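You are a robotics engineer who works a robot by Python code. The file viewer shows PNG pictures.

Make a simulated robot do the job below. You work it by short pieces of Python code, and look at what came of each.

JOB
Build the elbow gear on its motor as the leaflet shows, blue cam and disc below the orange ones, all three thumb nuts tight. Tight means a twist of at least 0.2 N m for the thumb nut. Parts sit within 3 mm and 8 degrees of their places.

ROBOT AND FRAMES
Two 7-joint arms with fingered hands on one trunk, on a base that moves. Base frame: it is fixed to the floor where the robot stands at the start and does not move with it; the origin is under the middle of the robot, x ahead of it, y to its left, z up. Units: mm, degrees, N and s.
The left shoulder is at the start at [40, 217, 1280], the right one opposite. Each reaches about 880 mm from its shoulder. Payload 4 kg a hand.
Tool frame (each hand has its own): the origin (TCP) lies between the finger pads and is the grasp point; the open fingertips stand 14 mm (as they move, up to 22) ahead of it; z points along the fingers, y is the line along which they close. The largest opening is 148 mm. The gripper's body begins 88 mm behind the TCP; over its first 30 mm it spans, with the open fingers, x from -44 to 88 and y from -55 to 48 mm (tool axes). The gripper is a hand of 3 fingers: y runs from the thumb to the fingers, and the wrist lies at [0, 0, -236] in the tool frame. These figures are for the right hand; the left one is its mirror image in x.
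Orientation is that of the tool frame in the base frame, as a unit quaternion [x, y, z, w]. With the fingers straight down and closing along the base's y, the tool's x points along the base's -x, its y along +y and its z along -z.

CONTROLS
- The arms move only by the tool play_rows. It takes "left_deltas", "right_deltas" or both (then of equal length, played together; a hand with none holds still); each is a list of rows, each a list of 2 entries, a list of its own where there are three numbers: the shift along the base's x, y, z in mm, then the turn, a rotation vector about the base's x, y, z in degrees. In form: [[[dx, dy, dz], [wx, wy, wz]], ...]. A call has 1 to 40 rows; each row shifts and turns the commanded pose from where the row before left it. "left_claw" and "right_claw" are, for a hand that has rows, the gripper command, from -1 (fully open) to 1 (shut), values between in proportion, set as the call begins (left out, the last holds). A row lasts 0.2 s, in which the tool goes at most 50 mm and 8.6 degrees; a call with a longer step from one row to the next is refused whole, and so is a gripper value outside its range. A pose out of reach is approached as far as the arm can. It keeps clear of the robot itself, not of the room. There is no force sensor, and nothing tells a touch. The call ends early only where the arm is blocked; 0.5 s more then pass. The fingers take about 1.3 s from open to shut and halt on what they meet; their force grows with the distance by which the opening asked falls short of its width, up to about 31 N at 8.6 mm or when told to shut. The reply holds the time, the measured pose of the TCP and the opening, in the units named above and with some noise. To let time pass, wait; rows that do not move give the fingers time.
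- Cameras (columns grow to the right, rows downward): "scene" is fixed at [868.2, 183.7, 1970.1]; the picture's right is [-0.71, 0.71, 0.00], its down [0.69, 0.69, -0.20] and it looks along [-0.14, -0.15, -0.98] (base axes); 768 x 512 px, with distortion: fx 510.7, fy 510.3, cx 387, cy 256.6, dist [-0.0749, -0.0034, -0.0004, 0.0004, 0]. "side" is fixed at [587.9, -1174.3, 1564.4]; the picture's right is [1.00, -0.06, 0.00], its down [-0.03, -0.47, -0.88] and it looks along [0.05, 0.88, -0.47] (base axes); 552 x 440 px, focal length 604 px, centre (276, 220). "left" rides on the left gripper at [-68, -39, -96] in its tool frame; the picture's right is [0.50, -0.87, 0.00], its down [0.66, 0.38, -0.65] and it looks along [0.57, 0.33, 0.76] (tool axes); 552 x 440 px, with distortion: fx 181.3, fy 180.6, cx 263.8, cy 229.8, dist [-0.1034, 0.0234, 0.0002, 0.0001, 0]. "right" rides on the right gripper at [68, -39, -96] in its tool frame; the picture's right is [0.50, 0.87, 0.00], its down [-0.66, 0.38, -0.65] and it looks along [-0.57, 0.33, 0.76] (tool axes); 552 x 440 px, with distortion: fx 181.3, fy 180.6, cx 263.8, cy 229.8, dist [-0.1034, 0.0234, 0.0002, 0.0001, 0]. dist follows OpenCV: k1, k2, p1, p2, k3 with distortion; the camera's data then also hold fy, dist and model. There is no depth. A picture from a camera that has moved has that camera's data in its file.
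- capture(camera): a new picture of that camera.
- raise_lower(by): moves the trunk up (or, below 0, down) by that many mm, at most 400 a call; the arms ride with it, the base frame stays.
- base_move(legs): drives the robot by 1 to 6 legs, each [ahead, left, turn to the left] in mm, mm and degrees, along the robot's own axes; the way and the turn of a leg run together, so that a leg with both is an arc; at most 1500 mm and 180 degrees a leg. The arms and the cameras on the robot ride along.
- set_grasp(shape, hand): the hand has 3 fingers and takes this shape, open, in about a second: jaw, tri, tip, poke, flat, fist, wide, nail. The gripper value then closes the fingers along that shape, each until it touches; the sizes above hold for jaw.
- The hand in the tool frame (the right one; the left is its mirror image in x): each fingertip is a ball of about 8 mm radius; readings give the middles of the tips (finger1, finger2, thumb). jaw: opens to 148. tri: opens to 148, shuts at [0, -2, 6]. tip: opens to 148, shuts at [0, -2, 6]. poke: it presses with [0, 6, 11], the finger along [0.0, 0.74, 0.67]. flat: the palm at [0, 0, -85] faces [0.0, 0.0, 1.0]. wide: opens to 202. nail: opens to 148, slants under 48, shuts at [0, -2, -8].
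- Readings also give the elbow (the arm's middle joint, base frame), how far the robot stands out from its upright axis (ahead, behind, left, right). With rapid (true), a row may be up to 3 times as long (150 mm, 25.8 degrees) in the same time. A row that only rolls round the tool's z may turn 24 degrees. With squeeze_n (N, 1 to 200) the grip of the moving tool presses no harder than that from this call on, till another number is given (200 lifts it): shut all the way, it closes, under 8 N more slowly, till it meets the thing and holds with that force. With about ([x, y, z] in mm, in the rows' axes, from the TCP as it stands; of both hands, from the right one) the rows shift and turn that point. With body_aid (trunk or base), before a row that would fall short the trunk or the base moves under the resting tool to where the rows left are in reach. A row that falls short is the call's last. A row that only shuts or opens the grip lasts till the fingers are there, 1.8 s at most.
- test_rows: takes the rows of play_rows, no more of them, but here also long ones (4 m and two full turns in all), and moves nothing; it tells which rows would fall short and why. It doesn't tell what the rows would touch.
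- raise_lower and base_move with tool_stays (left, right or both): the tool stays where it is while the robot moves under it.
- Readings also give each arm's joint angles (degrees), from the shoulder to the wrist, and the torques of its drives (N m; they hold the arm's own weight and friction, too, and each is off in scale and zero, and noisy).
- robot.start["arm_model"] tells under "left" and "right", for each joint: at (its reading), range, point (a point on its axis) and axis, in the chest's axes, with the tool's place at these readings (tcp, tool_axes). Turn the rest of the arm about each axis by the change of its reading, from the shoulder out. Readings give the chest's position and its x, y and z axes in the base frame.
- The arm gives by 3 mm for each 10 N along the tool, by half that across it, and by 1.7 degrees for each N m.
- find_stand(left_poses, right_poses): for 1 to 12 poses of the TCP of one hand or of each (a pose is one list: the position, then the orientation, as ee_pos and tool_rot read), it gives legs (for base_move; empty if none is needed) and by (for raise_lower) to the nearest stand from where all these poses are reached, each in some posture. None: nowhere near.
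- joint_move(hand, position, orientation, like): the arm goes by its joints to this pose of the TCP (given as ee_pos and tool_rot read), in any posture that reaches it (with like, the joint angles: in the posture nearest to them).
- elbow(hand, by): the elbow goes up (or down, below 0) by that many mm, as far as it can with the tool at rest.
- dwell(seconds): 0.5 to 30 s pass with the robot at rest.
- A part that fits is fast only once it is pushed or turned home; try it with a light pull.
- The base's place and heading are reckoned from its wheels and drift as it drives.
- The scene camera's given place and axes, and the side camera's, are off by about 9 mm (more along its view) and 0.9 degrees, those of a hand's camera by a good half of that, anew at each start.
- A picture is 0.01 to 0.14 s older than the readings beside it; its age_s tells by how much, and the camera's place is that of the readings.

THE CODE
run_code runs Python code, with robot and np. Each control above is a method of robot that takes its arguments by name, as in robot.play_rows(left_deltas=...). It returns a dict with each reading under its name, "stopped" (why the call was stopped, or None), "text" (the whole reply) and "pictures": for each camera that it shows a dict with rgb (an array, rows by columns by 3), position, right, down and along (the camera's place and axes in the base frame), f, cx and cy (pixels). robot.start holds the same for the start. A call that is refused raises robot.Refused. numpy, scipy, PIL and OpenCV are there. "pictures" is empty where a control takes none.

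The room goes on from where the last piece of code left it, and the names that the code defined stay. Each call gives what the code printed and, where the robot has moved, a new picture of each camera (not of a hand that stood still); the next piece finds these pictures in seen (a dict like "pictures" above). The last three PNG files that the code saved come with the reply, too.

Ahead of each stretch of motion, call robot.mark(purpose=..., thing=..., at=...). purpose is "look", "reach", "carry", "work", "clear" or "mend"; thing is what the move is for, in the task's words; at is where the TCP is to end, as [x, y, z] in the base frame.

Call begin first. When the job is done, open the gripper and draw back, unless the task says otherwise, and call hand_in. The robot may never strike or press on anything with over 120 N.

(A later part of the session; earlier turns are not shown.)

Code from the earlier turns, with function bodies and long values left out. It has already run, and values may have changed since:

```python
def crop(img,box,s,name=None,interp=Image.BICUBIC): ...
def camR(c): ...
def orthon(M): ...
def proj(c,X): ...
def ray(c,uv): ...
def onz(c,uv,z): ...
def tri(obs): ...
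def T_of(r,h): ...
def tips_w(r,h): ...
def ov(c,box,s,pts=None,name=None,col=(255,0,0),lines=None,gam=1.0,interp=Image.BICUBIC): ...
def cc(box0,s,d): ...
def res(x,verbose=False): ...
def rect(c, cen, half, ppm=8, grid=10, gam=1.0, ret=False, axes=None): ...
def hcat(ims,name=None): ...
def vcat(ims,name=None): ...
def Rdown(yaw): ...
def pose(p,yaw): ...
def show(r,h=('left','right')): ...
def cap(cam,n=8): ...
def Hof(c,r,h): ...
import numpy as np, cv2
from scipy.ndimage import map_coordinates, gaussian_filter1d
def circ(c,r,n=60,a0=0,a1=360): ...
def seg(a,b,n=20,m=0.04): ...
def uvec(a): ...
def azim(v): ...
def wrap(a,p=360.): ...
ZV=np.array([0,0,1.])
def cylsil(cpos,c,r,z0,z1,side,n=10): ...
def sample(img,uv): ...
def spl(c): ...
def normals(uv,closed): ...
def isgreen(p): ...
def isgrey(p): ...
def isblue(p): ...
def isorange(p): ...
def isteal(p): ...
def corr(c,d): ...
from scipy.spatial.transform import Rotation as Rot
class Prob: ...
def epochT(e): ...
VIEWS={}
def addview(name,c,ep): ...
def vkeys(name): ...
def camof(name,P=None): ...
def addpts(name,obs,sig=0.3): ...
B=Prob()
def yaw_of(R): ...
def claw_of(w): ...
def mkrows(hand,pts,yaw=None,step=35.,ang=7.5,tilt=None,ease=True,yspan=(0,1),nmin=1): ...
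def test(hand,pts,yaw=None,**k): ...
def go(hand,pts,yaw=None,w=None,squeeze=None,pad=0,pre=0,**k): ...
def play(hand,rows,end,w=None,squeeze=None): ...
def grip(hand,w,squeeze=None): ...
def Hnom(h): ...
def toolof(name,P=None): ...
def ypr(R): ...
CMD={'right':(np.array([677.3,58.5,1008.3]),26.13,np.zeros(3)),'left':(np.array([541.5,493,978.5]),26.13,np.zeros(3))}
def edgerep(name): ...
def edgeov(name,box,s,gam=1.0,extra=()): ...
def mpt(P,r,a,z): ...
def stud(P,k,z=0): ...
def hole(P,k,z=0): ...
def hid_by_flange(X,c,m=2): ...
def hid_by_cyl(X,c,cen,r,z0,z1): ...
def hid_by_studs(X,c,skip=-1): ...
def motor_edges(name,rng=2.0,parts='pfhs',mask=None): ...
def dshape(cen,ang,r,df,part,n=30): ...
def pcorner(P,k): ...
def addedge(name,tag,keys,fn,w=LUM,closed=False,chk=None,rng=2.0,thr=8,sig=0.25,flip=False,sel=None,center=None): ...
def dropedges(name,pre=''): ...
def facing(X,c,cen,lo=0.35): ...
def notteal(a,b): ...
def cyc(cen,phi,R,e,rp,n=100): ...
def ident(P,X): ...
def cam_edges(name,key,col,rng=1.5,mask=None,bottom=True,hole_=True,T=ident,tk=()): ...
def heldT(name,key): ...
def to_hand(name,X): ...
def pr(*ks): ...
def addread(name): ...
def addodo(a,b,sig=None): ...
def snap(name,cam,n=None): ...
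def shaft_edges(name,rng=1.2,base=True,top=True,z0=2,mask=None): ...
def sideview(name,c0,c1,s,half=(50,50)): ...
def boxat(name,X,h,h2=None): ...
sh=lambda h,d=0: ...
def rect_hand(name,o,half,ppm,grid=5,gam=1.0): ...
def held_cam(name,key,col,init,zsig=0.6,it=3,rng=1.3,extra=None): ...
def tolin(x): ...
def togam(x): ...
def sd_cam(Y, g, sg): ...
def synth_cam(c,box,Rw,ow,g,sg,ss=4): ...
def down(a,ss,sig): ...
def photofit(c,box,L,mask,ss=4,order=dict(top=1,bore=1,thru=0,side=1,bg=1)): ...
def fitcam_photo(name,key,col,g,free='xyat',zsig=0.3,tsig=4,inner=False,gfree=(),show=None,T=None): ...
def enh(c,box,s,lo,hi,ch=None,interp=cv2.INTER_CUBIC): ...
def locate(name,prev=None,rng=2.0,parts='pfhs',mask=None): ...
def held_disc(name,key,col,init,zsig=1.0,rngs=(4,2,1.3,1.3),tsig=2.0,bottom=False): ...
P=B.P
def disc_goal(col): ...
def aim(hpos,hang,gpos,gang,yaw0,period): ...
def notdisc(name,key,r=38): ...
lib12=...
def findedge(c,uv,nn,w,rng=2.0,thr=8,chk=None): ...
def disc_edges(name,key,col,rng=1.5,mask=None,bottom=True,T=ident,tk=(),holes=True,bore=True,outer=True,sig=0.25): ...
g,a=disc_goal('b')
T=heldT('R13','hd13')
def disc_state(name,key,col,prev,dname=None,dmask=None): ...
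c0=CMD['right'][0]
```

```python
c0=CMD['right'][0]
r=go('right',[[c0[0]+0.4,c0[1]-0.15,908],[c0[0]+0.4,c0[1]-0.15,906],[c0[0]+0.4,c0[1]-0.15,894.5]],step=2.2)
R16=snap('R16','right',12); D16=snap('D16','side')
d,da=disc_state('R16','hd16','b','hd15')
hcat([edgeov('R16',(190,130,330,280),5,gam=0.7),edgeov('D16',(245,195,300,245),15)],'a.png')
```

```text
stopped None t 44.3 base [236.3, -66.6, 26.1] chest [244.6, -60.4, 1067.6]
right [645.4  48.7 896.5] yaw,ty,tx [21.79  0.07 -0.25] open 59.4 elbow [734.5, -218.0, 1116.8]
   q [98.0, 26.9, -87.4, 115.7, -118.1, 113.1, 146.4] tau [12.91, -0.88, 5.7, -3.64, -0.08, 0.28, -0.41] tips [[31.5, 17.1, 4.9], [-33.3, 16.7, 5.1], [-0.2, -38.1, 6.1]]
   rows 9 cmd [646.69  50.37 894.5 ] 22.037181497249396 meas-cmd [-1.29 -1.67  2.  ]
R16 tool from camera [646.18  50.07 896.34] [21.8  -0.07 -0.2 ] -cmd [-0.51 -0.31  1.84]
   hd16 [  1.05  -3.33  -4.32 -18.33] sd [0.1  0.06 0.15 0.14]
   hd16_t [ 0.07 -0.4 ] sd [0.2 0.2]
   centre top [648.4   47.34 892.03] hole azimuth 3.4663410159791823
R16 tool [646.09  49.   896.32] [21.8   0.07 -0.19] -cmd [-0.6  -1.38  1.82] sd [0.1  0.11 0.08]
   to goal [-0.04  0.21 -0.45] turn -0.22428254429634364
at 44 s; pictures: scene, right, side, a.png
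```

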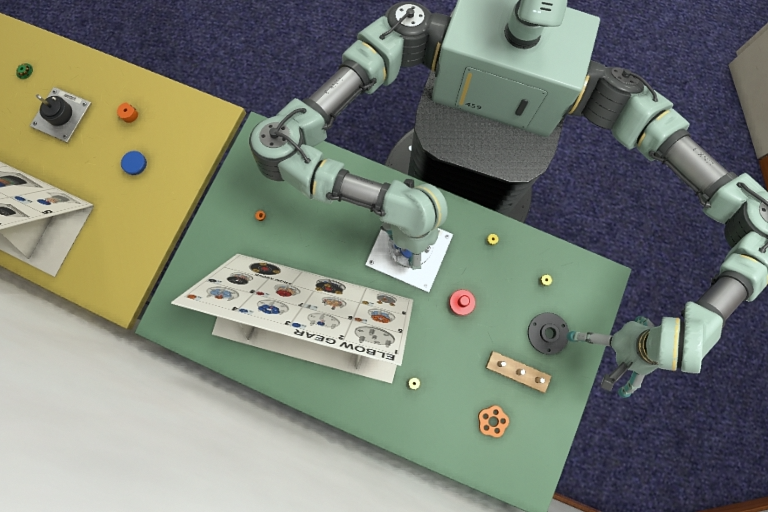

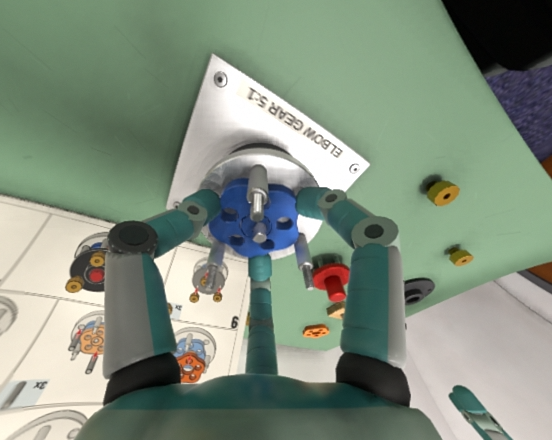

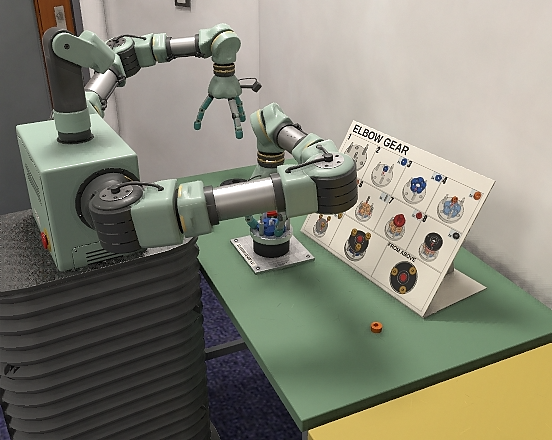

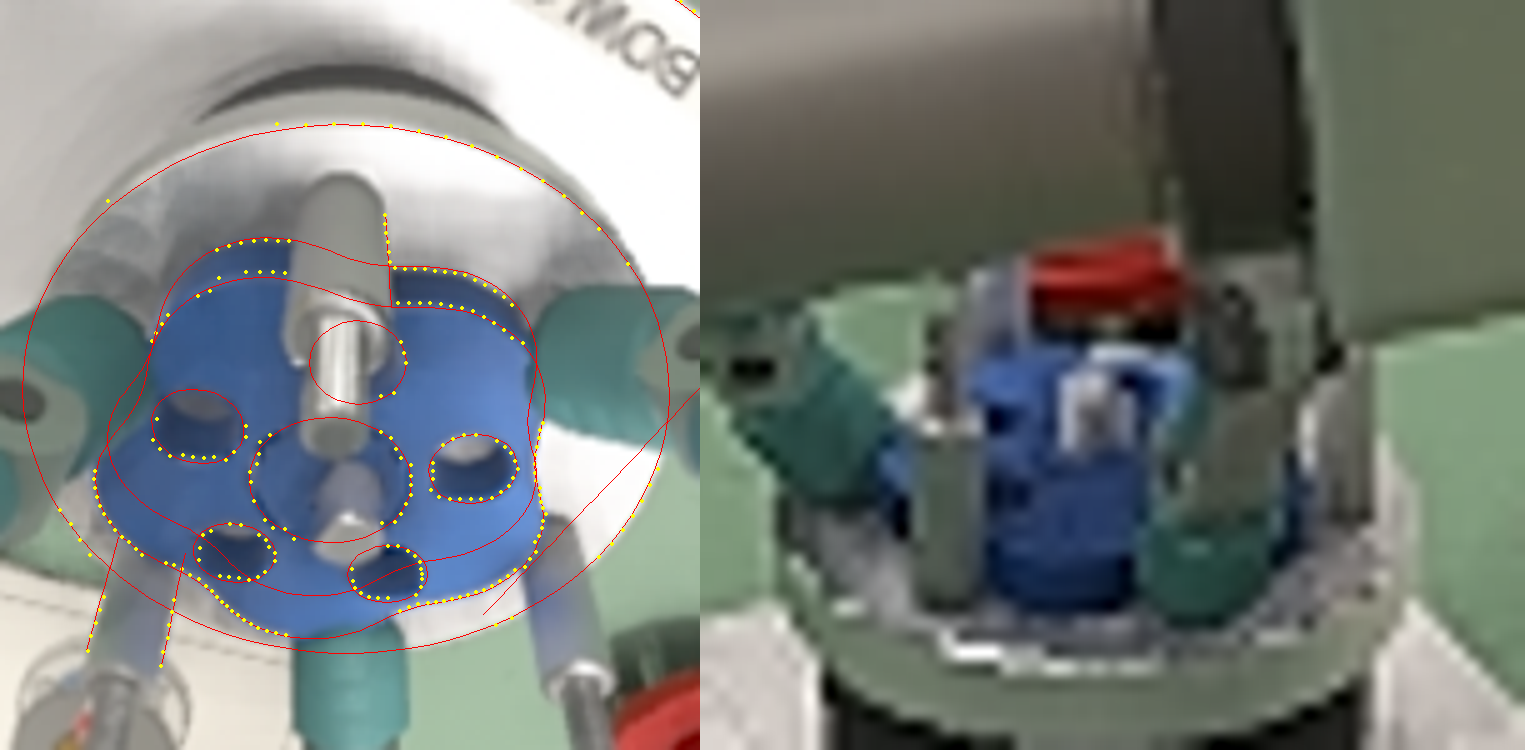

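```python
robot.mark(purpose='clear',thing='blue disc',at=[650,40,958])
c0=CMD['right'][0]
r=go('right',[[c0[0],c0[1],935],[652,40,958]],20,w=76,pre=2,step=22)
R17=snap('R17','right',12); D17=snap('D17','side'); S17=snap('S17','scene')
g,a=disc_goal('b'); B.par('bds',np.r_[g,a])
locate('R17',rng=3,mask=lambda X,c,uv:~hid_by_cyl(X,c,g,37,881,893))
ms=lambda X,c,uv:~hid_by_studs(X,c)&~hid_by_cyl(X,c,B.P['mot'],6.5,890,904)
for it in range(3):
    disc_edges('R17','bds','b',1.3,mask=ms,bore=False); disc_edges('D17','bds','b',1.0,mask=ms,bore=False); B.solve(['bds'])
pr('bds','ocam'); print(B.P['bds']-np.r_[g,a])
hcat([edgeov('R17',boxat('R17',g,55),7,gam=0.8),edgeov('D17',(245,200,300,250),15)],'a.png')
```

```text
stopped None t 46.9 base [236.3, -66.6, 26.1] chest [244.9, -60.8, 1067.6]
right [651.9  38.4 959. ] yaw,ty,tx [20.04 -0.04 -0.23] open 77.2 elbow [730.0, -227.6, 1159.7]
   q [105.1, 28.2, -84.7, 113.2, -112.9, 118.3, 142.7] tau [15.15, -1.31, 6.55, -4.24, 0.05, 0.22, -0.31] tips [[40.0, 23.2, 6.3], [-39.9, 22.4, 5.2], [-0.6, -46.2, 5.9]]
   rows 6 cmd [652.  40. 958.] 20 meas-cmd [-0.1 -1.6  1. ]
R17 tool from camera [651.81  39.62 957.99] [19.94  0.01 -0.28] -cmd [-0.19 -0.38 -0.01]
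R17 tool [651.09  38.88 958.5 ] [20.04  0.01 -0.26] -cmd [-0.91 -1.12  0.5 ] sd [0.14 0.16 0.11]
   bds [648.45  46.32 892.32 -68.56] sd [0.06 0.08 0.15 0.12]
   ocam [ 834.95 -255.76  831.05  120.  ] sd None
[ 0.2  -0.16  0.76  0.2 ]
at 47 s; pictures: scene, right, side, a.png
```

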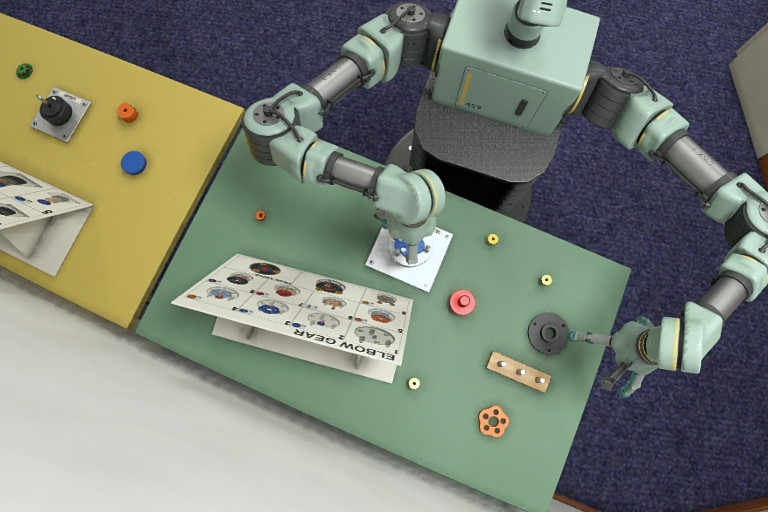

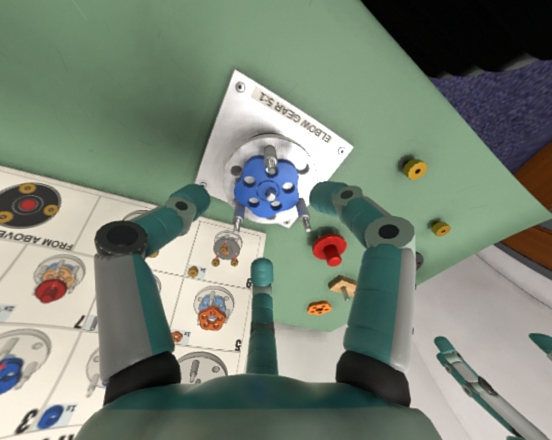

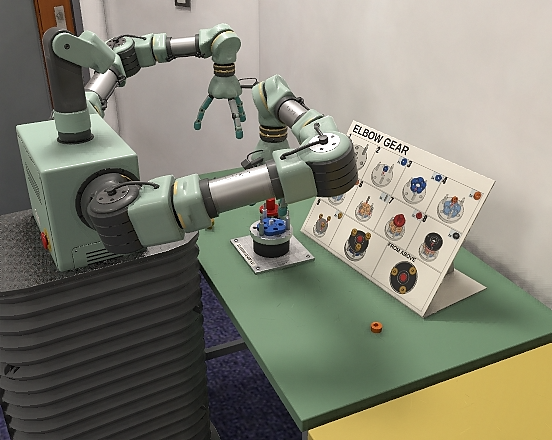

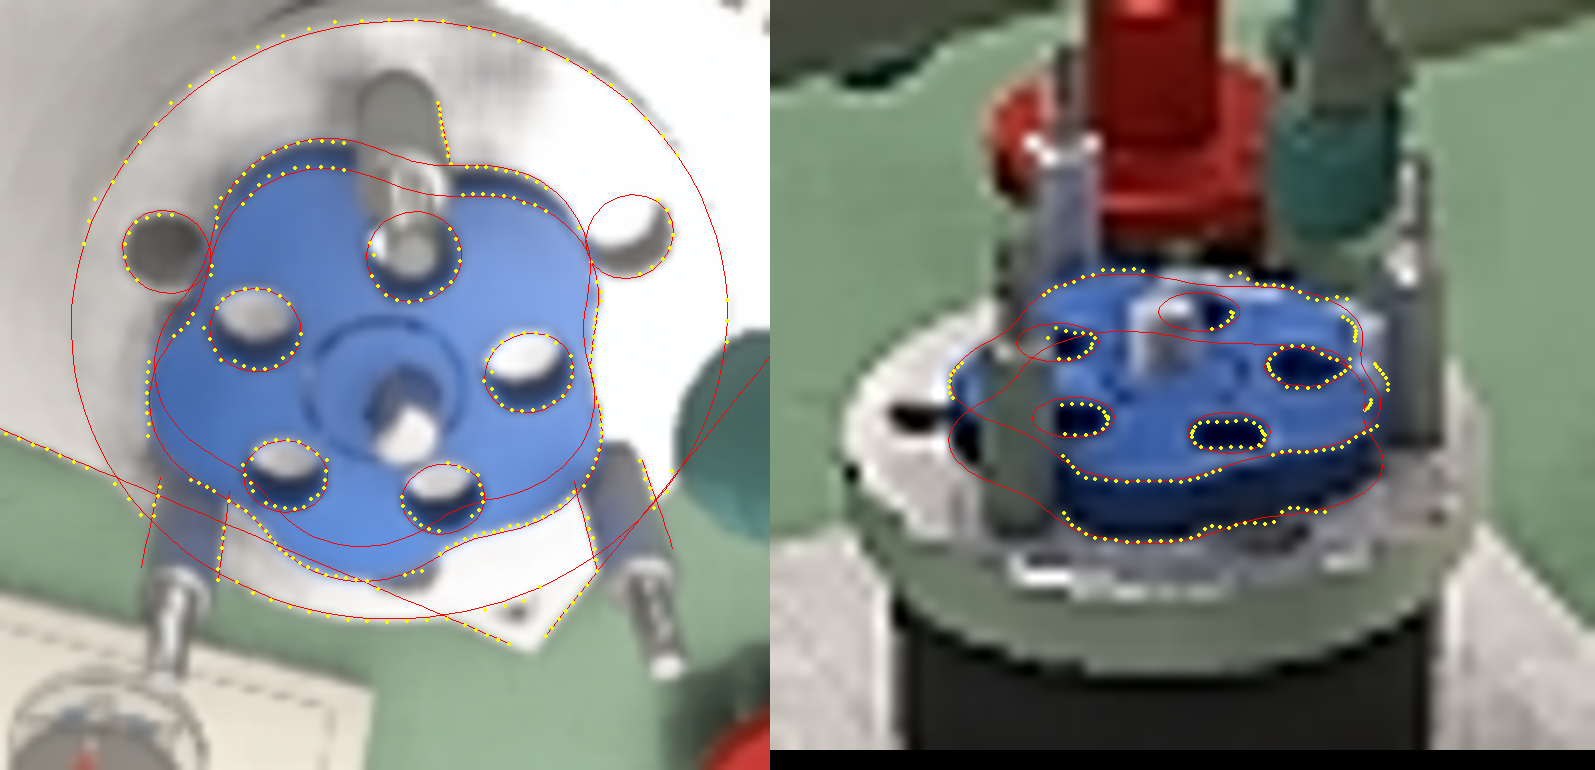

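```python
oc=B.P['ocam'].copy(); yw=-28
tgt=oc[:3]-Rot.from_euler('z',yw,degrees=True).apply([1.1,0.5,0])+[0.8,1.2,0]
robot.mark(purpose='reach',thing='orange cam',at=[float(tgt[0]),float(tgt[1]),835])
r=go('right',[[700,-50,965],[tgt[0],tgt[1],930],[tgt[0],tgt[1],875],[tgt[0],tgt[1],849]],yw,w=33,step=42)
R18=snap('R18','right',12); D18=snap('D18','side')
B.pri['ocam']=(B.P['ocam'].copy(),np.array([50,50,50,60]))
hcat([edgeov('R18',boxat('R18',oc[:3],28),13,extra=[circ(oc[:3],10.5)]),rect(camof('R18'),oc[:3],15,24,5)],'a.png')
```

```text
stopped None t 50.6 base [236.3, -66.6, 26.1] chest [245.0, -62.4, 1070.3]
right [ 834.8 -255.4  848.9] yaw,ty,tx [-27.91   0.22   0.06] open 33.9 elbow [652.8, -476.8, 1086.6]
   q [96.1, 70.3, -95.1, 101.3, -123.2, 109.8, 139.5] tau [10.33, -3.14, 6.68, -2.58, -0.08, 0.2, -0.35] tips [[20.2, 11.8, 6.8], [-21.3, 12.8, 6.0], [0.1, -25.7, 6.0]]
   rows 13 cmd [ 834.55 -254.49  849.  ] -28 meas-cmd [ 0.25 -0.91 -0.1 ]
R18 tool from camera [ 833.57 -255.14  848.26] [-27.95   0.18   0.03] -cmd [-0.97 -0.66 -0.74]
at 51 s; pictures: scene, right, side, a.png
```

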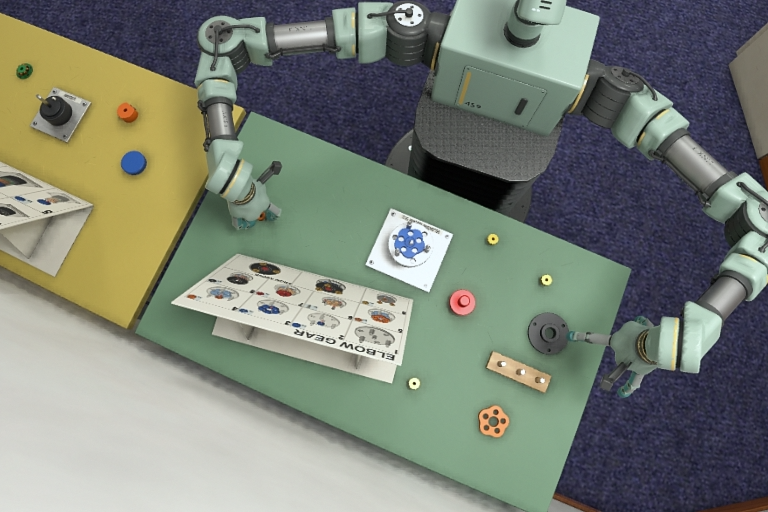

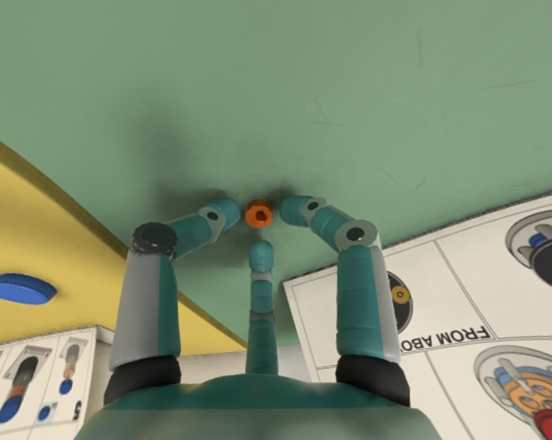

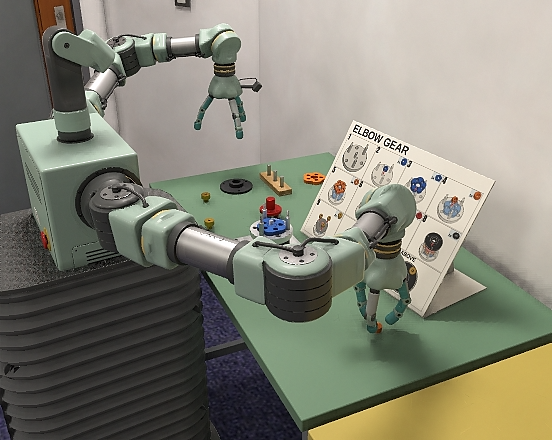

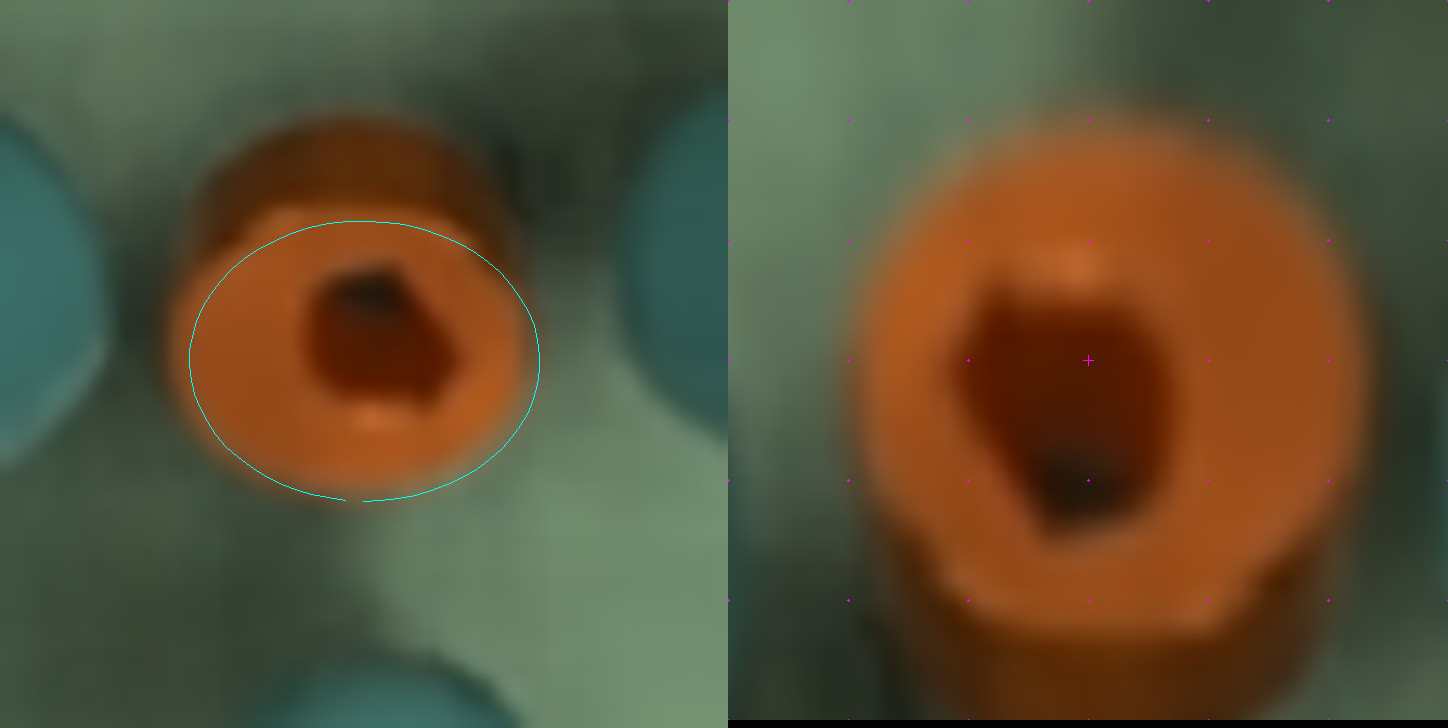

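```python
c0=CMD['right'][0]
r=go('right',[[c0[0]-0.4,c0[1]-1.4,834.7]],step=8)
R19=snap('R19','right',12)
r=grip('right',0,10)
R20=snap('R20','right',12); D20=snap('D20','side')
hcat([rect_hand('R18',to_hand('R18',[834.35,-256.7,831])*[0,0,1]+[1.1,0.5,0],14,17,gam=0.8),rect_hand('R19',[1.1,0.5,-4.5],14,17,gam=0.8),rect_hand('R20',[1.1,0.5,-4.5],14,17,gam=0.8)],'a.png')
```

```text
stopped None t 51.5 base [236.3, -66.6, 26.1] chest [245.1, -62.5, 1070.3]
right [ 834.3 -256.7  835.2] yaw,ty,tx [-27.91   0.22   0.06] open 33.9 elbow [656.3, -478.0, 1080.4]
   q [94.1, 70.6, -94.9, 101.5, -123.1, 107.5, 140.6] tau [9.62, -0.95, 6.62, -1.96, -0.06, 0.08, -0.26] tips [[20.2, 11.8, 6.8], [-21.3, 12.8, 6.0], [0.1, -25.7, 6.0]]
   rows 2 cmd [ 834.15 -255.89  834.7 ] -28 meas-cmd [ 0.15 -0.81  0.5 ]
R19 tool from camera [ 833.3  -255.91  835.43] [-27.81   0.27   0.05] -cmd [-0.84 -0.02  0.73]
stopped None t 52.8 base [236.3, -66.6, 26.1] chest [245.1, -62.5, 1070.3]
right [ 834.1 -257.1  834.8] yaw,ty,tx [-27.91   0.22   0.06] open 19.4 elbow [656.3, -478.0, 1080.4]
   q [94.0, 70.7, -94.9, 101.5, -123.1, 107.5, 140.6] tau [9.54, -1.57, 6.73, -2.44, -0.02, 0.13, -0.3] tips [[13.6, 7.8, 5.5], [-13.7, 7.9, 5.5], [0.3, -17.3, 4.9]]
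   rows 1 cmd [ 834.15 -255.89  834.7 ] -28 meas-cmd [-0.05 -1.21  0.1 ]
R20 tool from camera [ 833.06 -256.25  834.99] [-27.82   0.3    0.04] -cmd [-1.08 -0.36  0.29]
at 53 s; pictures: scene, right, side, a.png
```

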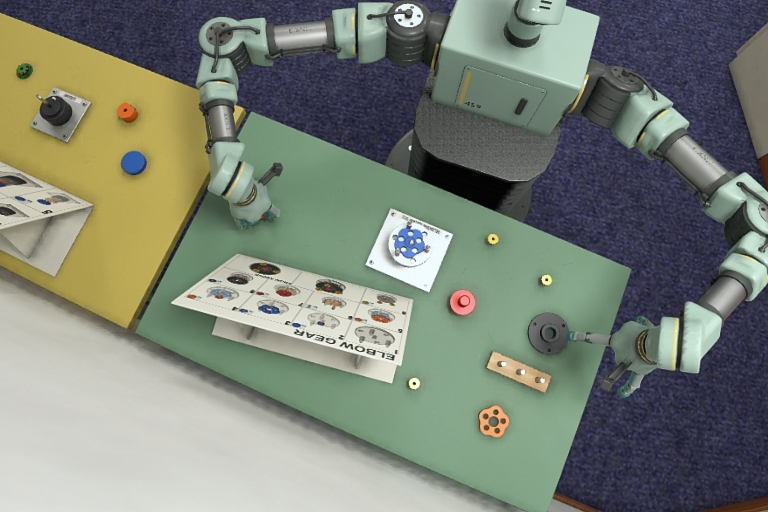

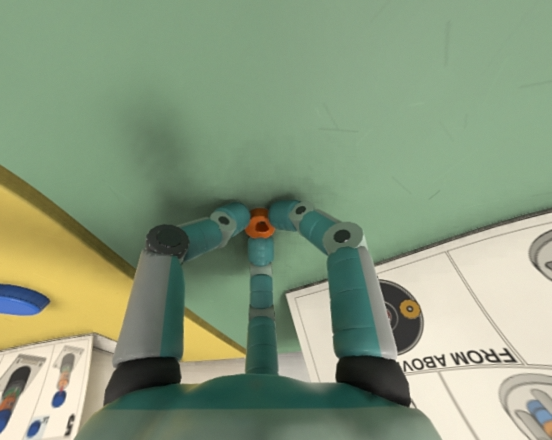

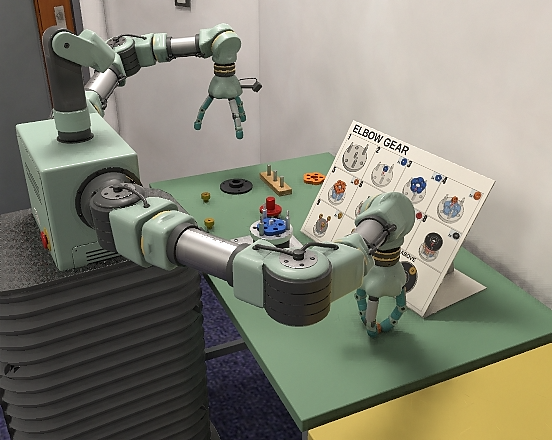

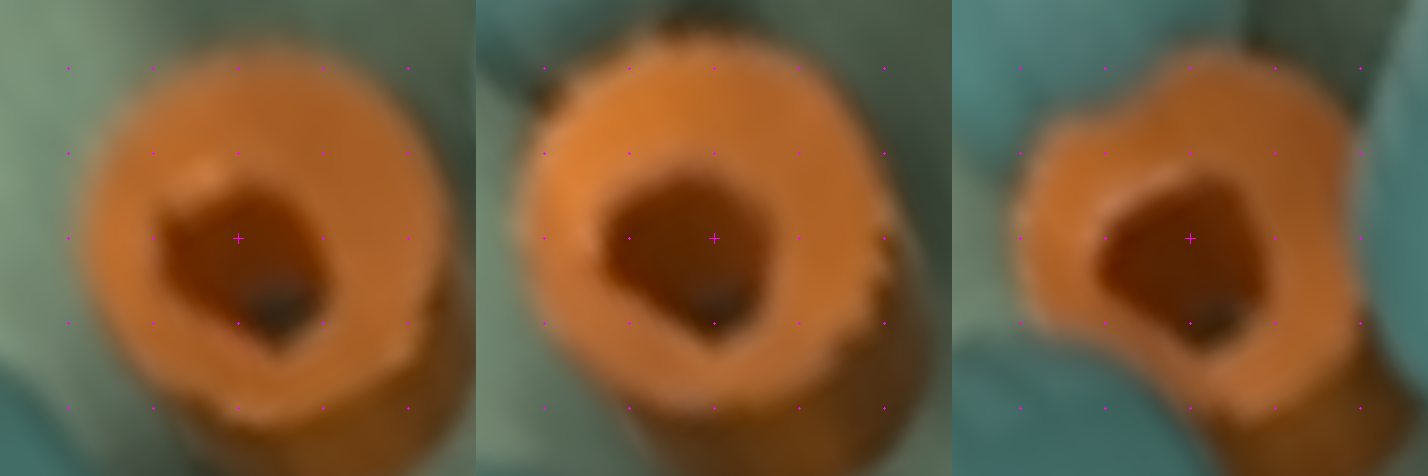

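```python
robot.mark(purpose='carry',thing='orange cam',at=[647.6,49.9,906])
c0=CMD['right'][0]
r=go('right',[[c0[0],c0[1],900],[740,-110,980],[648,51.4,990],[648,51.4,950],[648,51.4,922]],145.7,step=40,ang=8.4,yspan=(0.06,0.86))
R21=snap('R21','right',16); D21=snap('D21','side')
mbd=lambda X,c,uv:~hid_by_cyl(X,c,B.P['bds'],37,881,893)
locate('R21',rng=3,mask=mbd)
edgeov('R21',(150,60,380,290),5).save('a.png')
hcat([rect_hand('R20',[1.1,0.5,-4.2],14,20,gam=0.8),rect_hand('R21',[1.1,0.5,-4.2],14,20,gam=0.8),ov(D21,(250,196,290,236),14,gam=0.8)],'b.png')
```

```text
stopped None t 60.1 base [236.3, -66.6, 26.1] chest [245.4, -59.8, 1070.2]
right [646.9  51.2 923.5] yaw,ty,tx [145.56   0.    -0.  ] open 19.4 elbow [719.2, -216.2, 1174.4]
   q [107.8, 26.5, -95.3, 114.5, -107.1, 103.8, 24.6] tau [14.12, -1.07, 6.08, -5.25, -0.1, 0.0, -0.37] tips [[14.1, 8.8, 5.1], [-13.7, 7.9, 5.5], [0.3, -17.3, 4.9]]
   rows 31 cmd [648.   51.4 922. ] 145.7 meas-cmd [-1.1 -0.2  1.5]
R21 tool from camera [646.8  51.5 922.9] [145.65   0.    -0.03] -cmd [-1.2  0.1  0.9]
R21 tool [647.33  50.7  923.11] [145.71  -0.02  -0.04] -cmd [-0.67 -0.7   1.11] sd [0.13 0.12 0.08]
at 60 s; pictures: scene, right, side, a.png, b.png
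```

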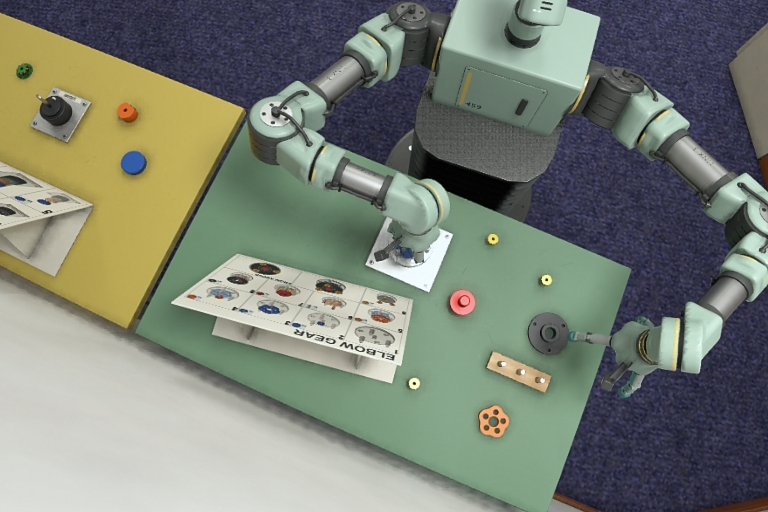

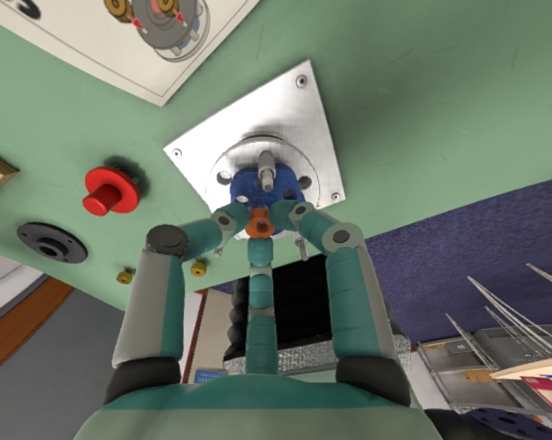

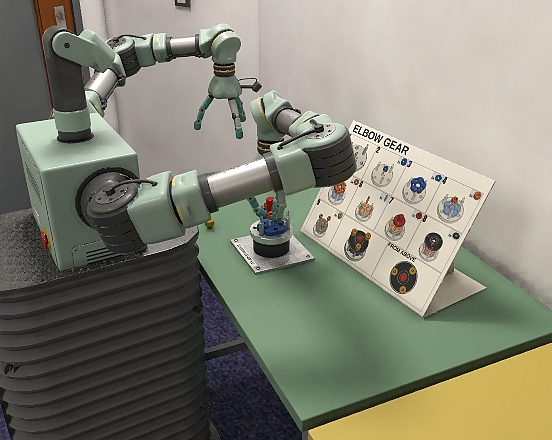

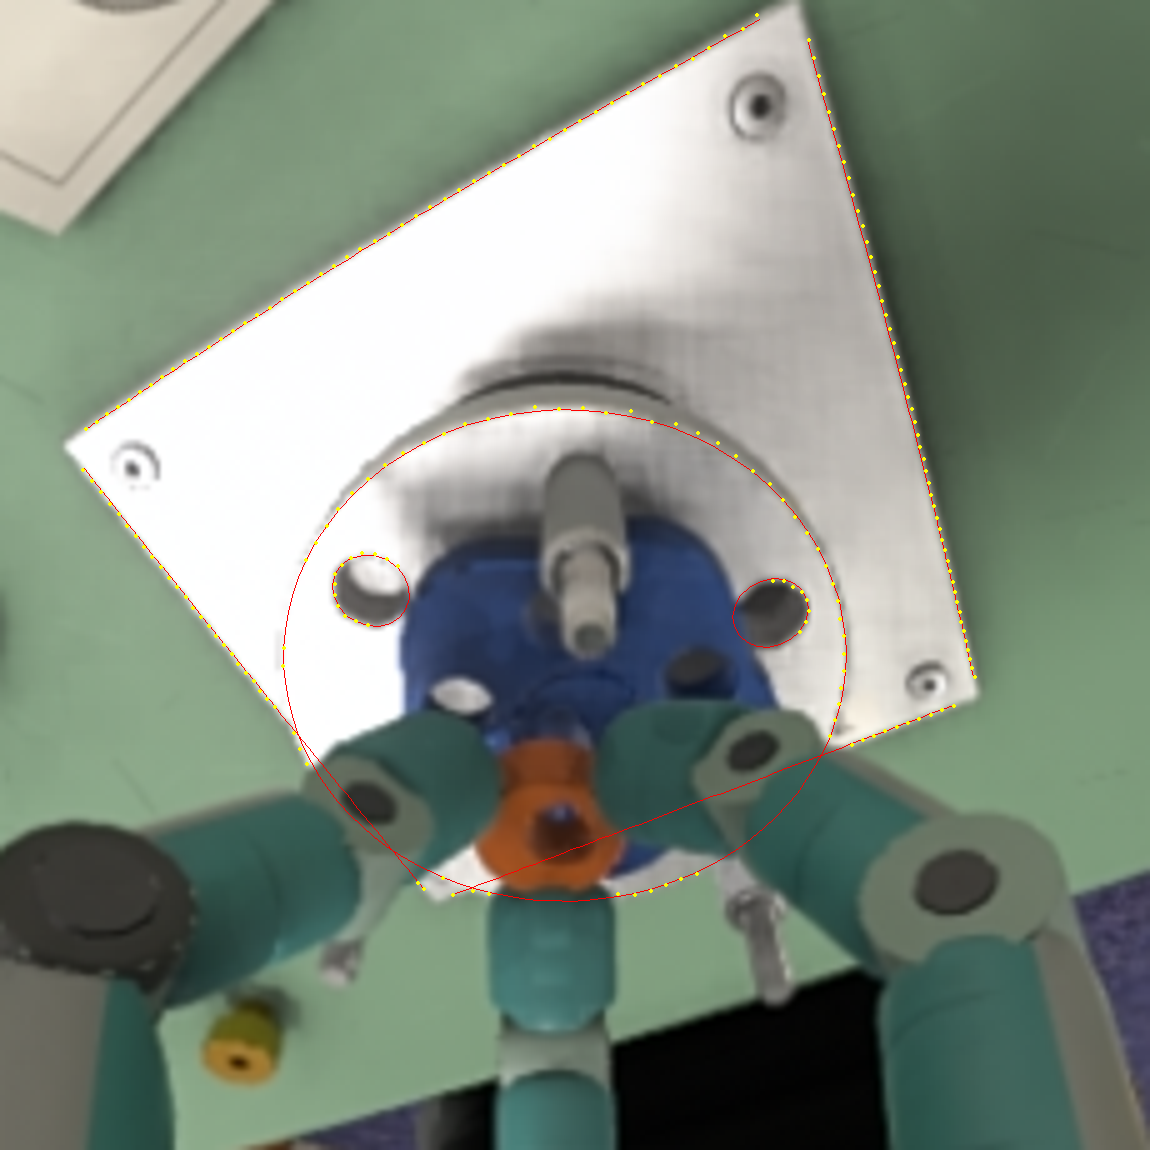

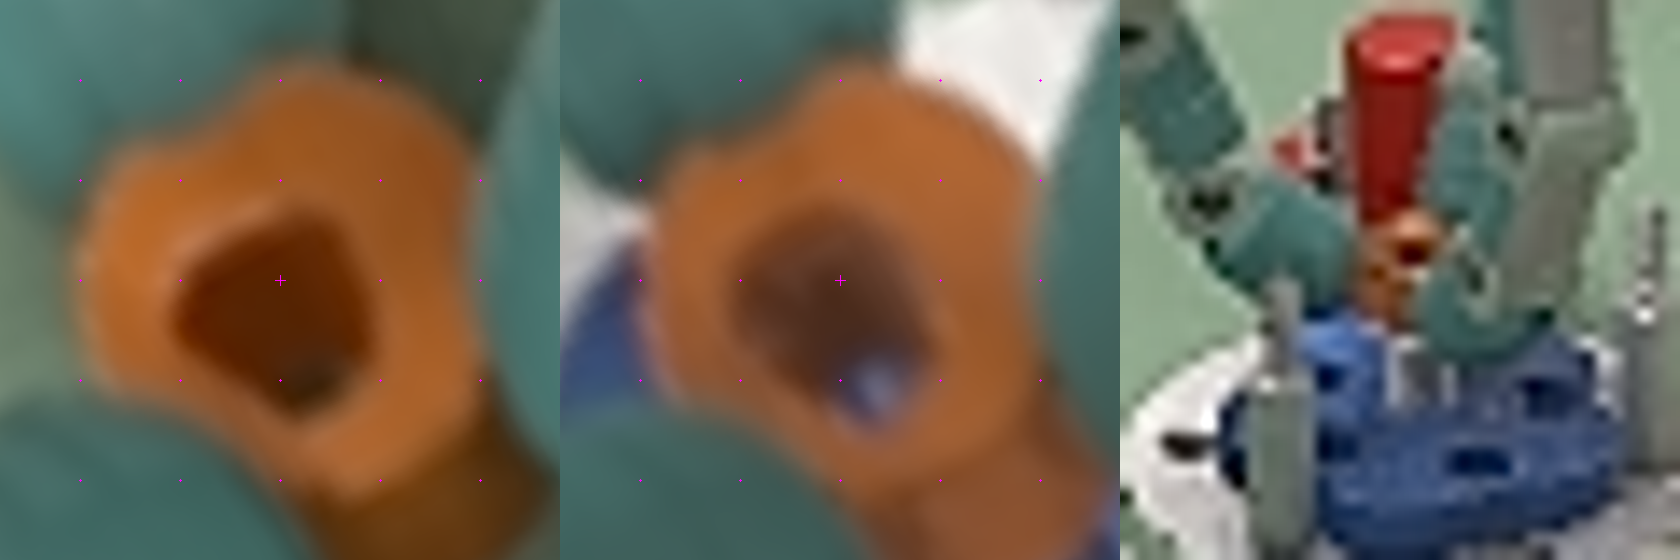

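```python
c0=CMD['right'][0]
r=go('right',[[c0[0]+0.15,c0[1]-0.75,920],[c0[0]+0.15,c0[1]-0.75,918],[c0[0]+0.15,c0[1]-0.75,911]],147,step=1.8,yspan=(0,0.4))
R22=snap('R22','right',12); D22=snap('D22','side')
locate('R22',rng=2.5,mask=mbd)
hcat([ov(R21,(238,198,284,244),12,gam=0.7),ov(R22,(238,198,284,244),12,gam=0.7),ov(D22,(250,196,290,236),14,gam=0.8)],'b.png')
```

```text
stopped None t 62.1 base [236.3, -66.6, 26.1] chest [245.1, -59.6, 1070.2]
right [647.2  50.3 912. ] yaw,ty,tx [146.76   0.07  -0.22] open 19.4 elbow [724.8, -217.2, 1169.6]
   q [106.7, 26.6, -96.1, 114.9, -108.0, 102.8, 24.1] tau [13.98, -1.13, 5.34, -4.12, -0.49, 0.12, -0.23] tips [[12.6, 7.5, 4.5], [-14.8, 8.1, 6.4], [-0.1, -16.2, 5.4]]
   rows 8 cmd [648.15  50.65 911.  ] 147 meas-cmd [-0.95 -0.35  1.  ]
R22 tool from camera [646.89  50.59 912.49] [146.77   0.07  -0.13] -cmd [-1.26 -0.06  1.49]
R22 tool [647.64  49.87 911.79] [146.85   0.04  -0.19] -cmd [-0.51 -0.78  0.79] sd [0.12 0.11 0.08]
at 62 s; pictures: scene, right, side, b.png
```

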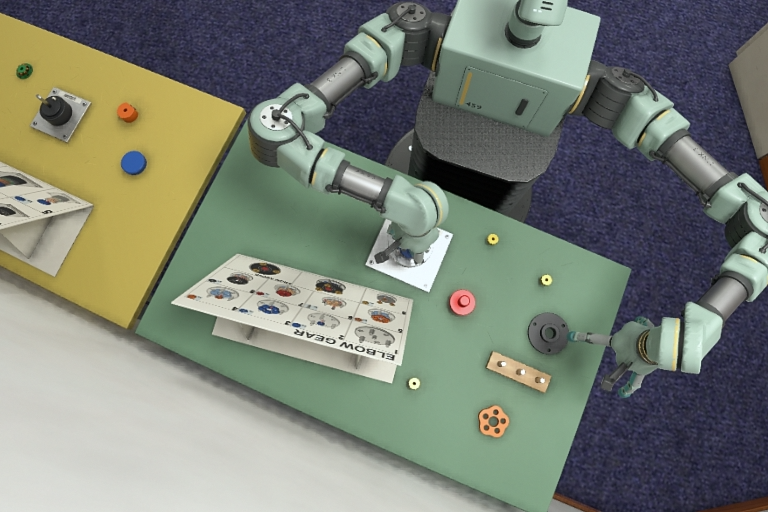

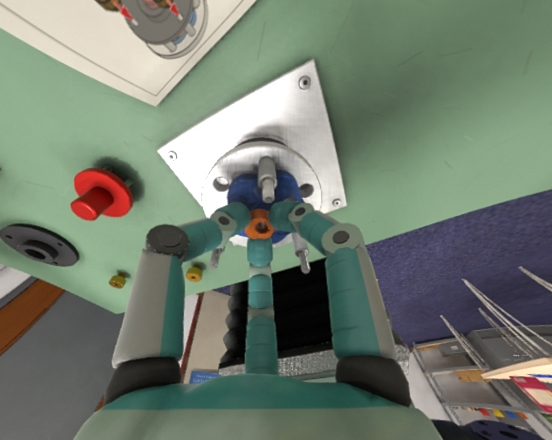

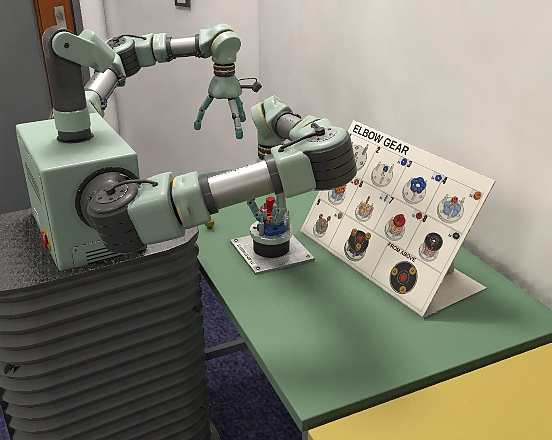

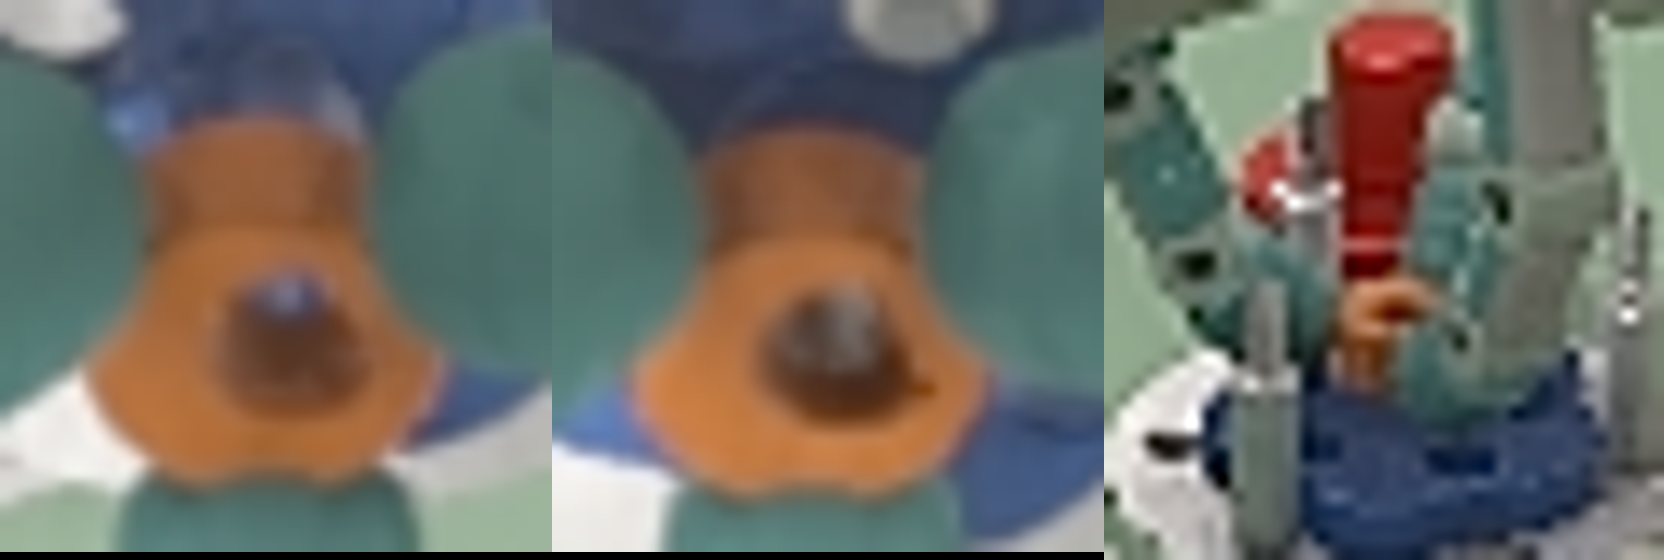

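```python
c0=CMD['right'][0]
r=go('right',[[c0[0]-0.2,c0[1],903.7]],step=2.5)
R23=snap('R23','right',12); D23=snap('D23','side')
locate('R23',rng=2.5,mask=mbd)
hcat([ov(R22,(238,198,284,244),12,gam=0.7),ov(R23,(238,198,284,244),12,gam=0.7),ov(D23,(250,196,290,236),14,gam=0.8)],'b.png')
```

```text
stopped None t 63.0 base [236.3, -66.6, 26.1] chest [244.7, -60.6, 1068.7]
right [646.8  49.9 907. ] yaw,ty,tx [146.76   0.03  -0.11] open 19.8 elbow [728.2, -221.7, 1164.4]
   q [106.2, 26.6, -96.3, 115.1, -108.4, 102.4, 24.6] tau [11.74, -0.59, 4.68, -4.12, -0.57, 0.11, -0.37] tips [[12.6, 7.5, 4.5], [-14.1, 7.0, 6.1], [0.3, -16.4, 4.8]]
   rows 4 cmd [647.95  50.65 903.7 ] 147 meas-cmd [-1.15 -0.75  3.3 ]
R23 tool from camera [645.15  51.43 906.42] [146.77   0.09  -0.11] -cmd [-2.8   0.78  2.72]
R23 tool [647.24  49.53 907.34] [146.8    0.05  -0.1 ] -cmd [-0.71 -1.12  3.64] sd [0.11 0.11 0.07]
at 63 s; pictures: scene, right, side, b.png
```

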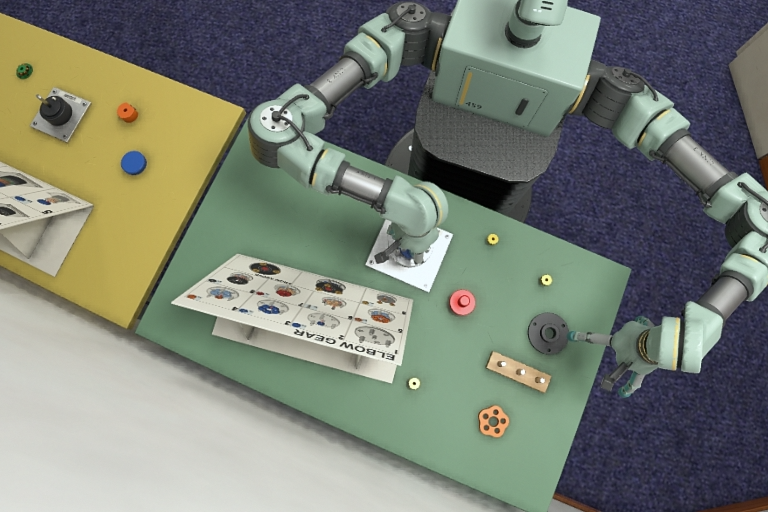

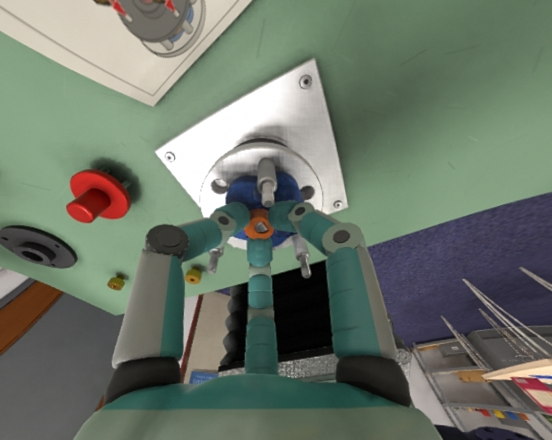

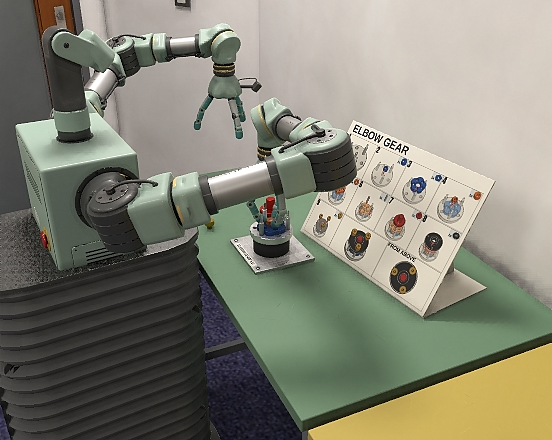

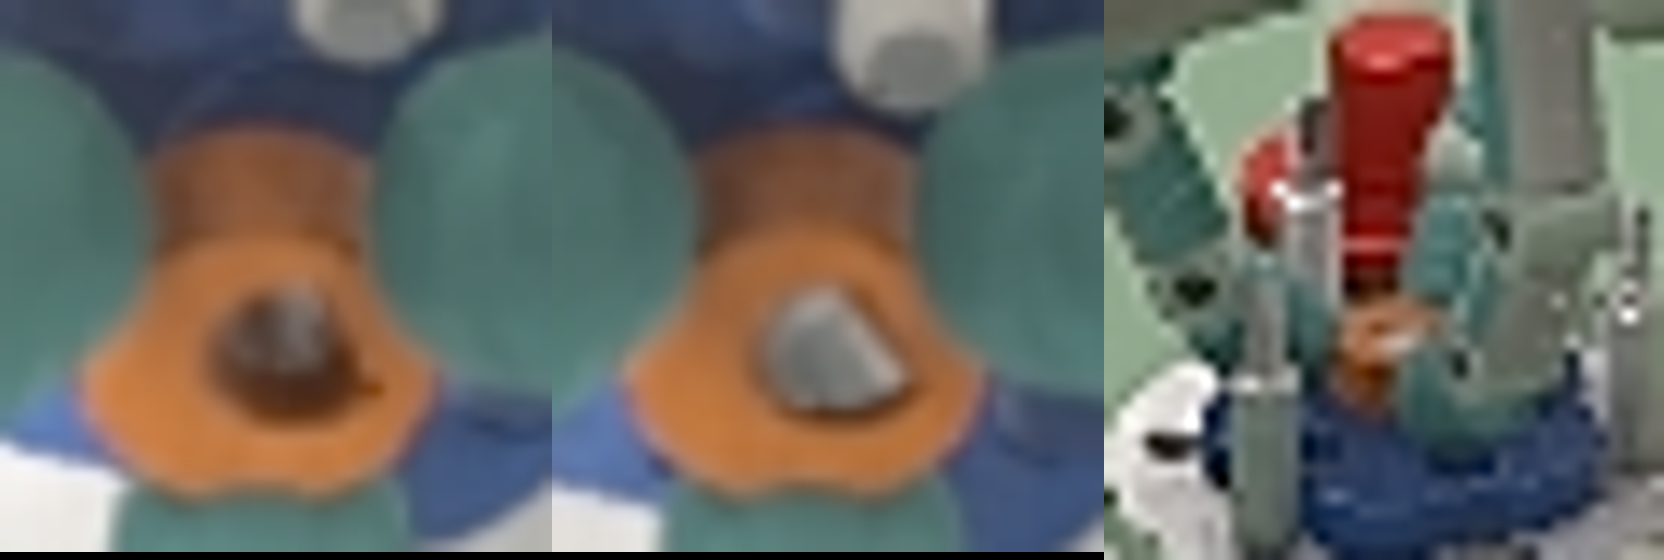

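```python
robot.mark(purpose='clear',thing='orange cam',at=[620,-168,985])
c0=CMD['right'][0]
r=go('right',[[c0[0],c0[1],935],[646,42,958]],142,w=34,pre=2,step=22)
R24=snap('R24','right',12); D24=snap('D24','side')
locate('R24',rng=3,mask=mbd)
P=B.P; oc=mpt(P,2.4,90,P['zm'][0]+20.8)
hcat([edgeov('R24',boxat('R24',oc,40),9,gam=0.8,extra=[circ(oc,10.5),circ(oc-10*ZV,11)]),edgeov('D24',(248,200,294,246),16,extra=[circ(oc,10.5),circ(oc-10*ZV,11)])],'a.png')
rd=B.P['p_red']-25*ZV
vcat([hcat([ov(VIEWS[n],boxat(n,rd,40),6,gam=0.6) for n in('R21','R23','R24')]),hcat([ov(VIEWS[n],boxat(n,rd,30),8,gam=0.6) for n in('R9','R16','D0')])],'b.png')
```

```text
stopped None t 65.6 base [236.3, -66.6, 26.1] chest [244.8, -60.9, 1071.9]
right [645.1  40.9 958. ] yaw,ty,tx [141.93  -0.11  -0.04] open 32.9 elbow [717.0, -227.8, 1194.1]
   q [111.8, 27.6, -93.5, 114.0, -104.2, 107.3, 25.5] tau [14.11, -1.41, 6.34, -4.35, 0.1, 0.12, -0.33] tips [[21.7, 12.5, 5.8], [-22.1, 11.9, 6.4], [0.4, -25.7, 6.0]]
   rows 6 cmd [646.  42. 958.] 142 meas-cmd [-0.9 -1.1  0. ]
R24 tool from camera [644.89  42.15 957.99] [141.92  -0.14  -0.11] -cmd [-1.11  0.15 -0.01]
R24 tool [645.9   40.85 958.72] [141.96  -0.17  -0.11] -cmd [-0.1  -1.15  0.72] sd [0.15 0.15 0.1 ]
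at 66 s; pictures: scene, right, side, a.png, b.png
```

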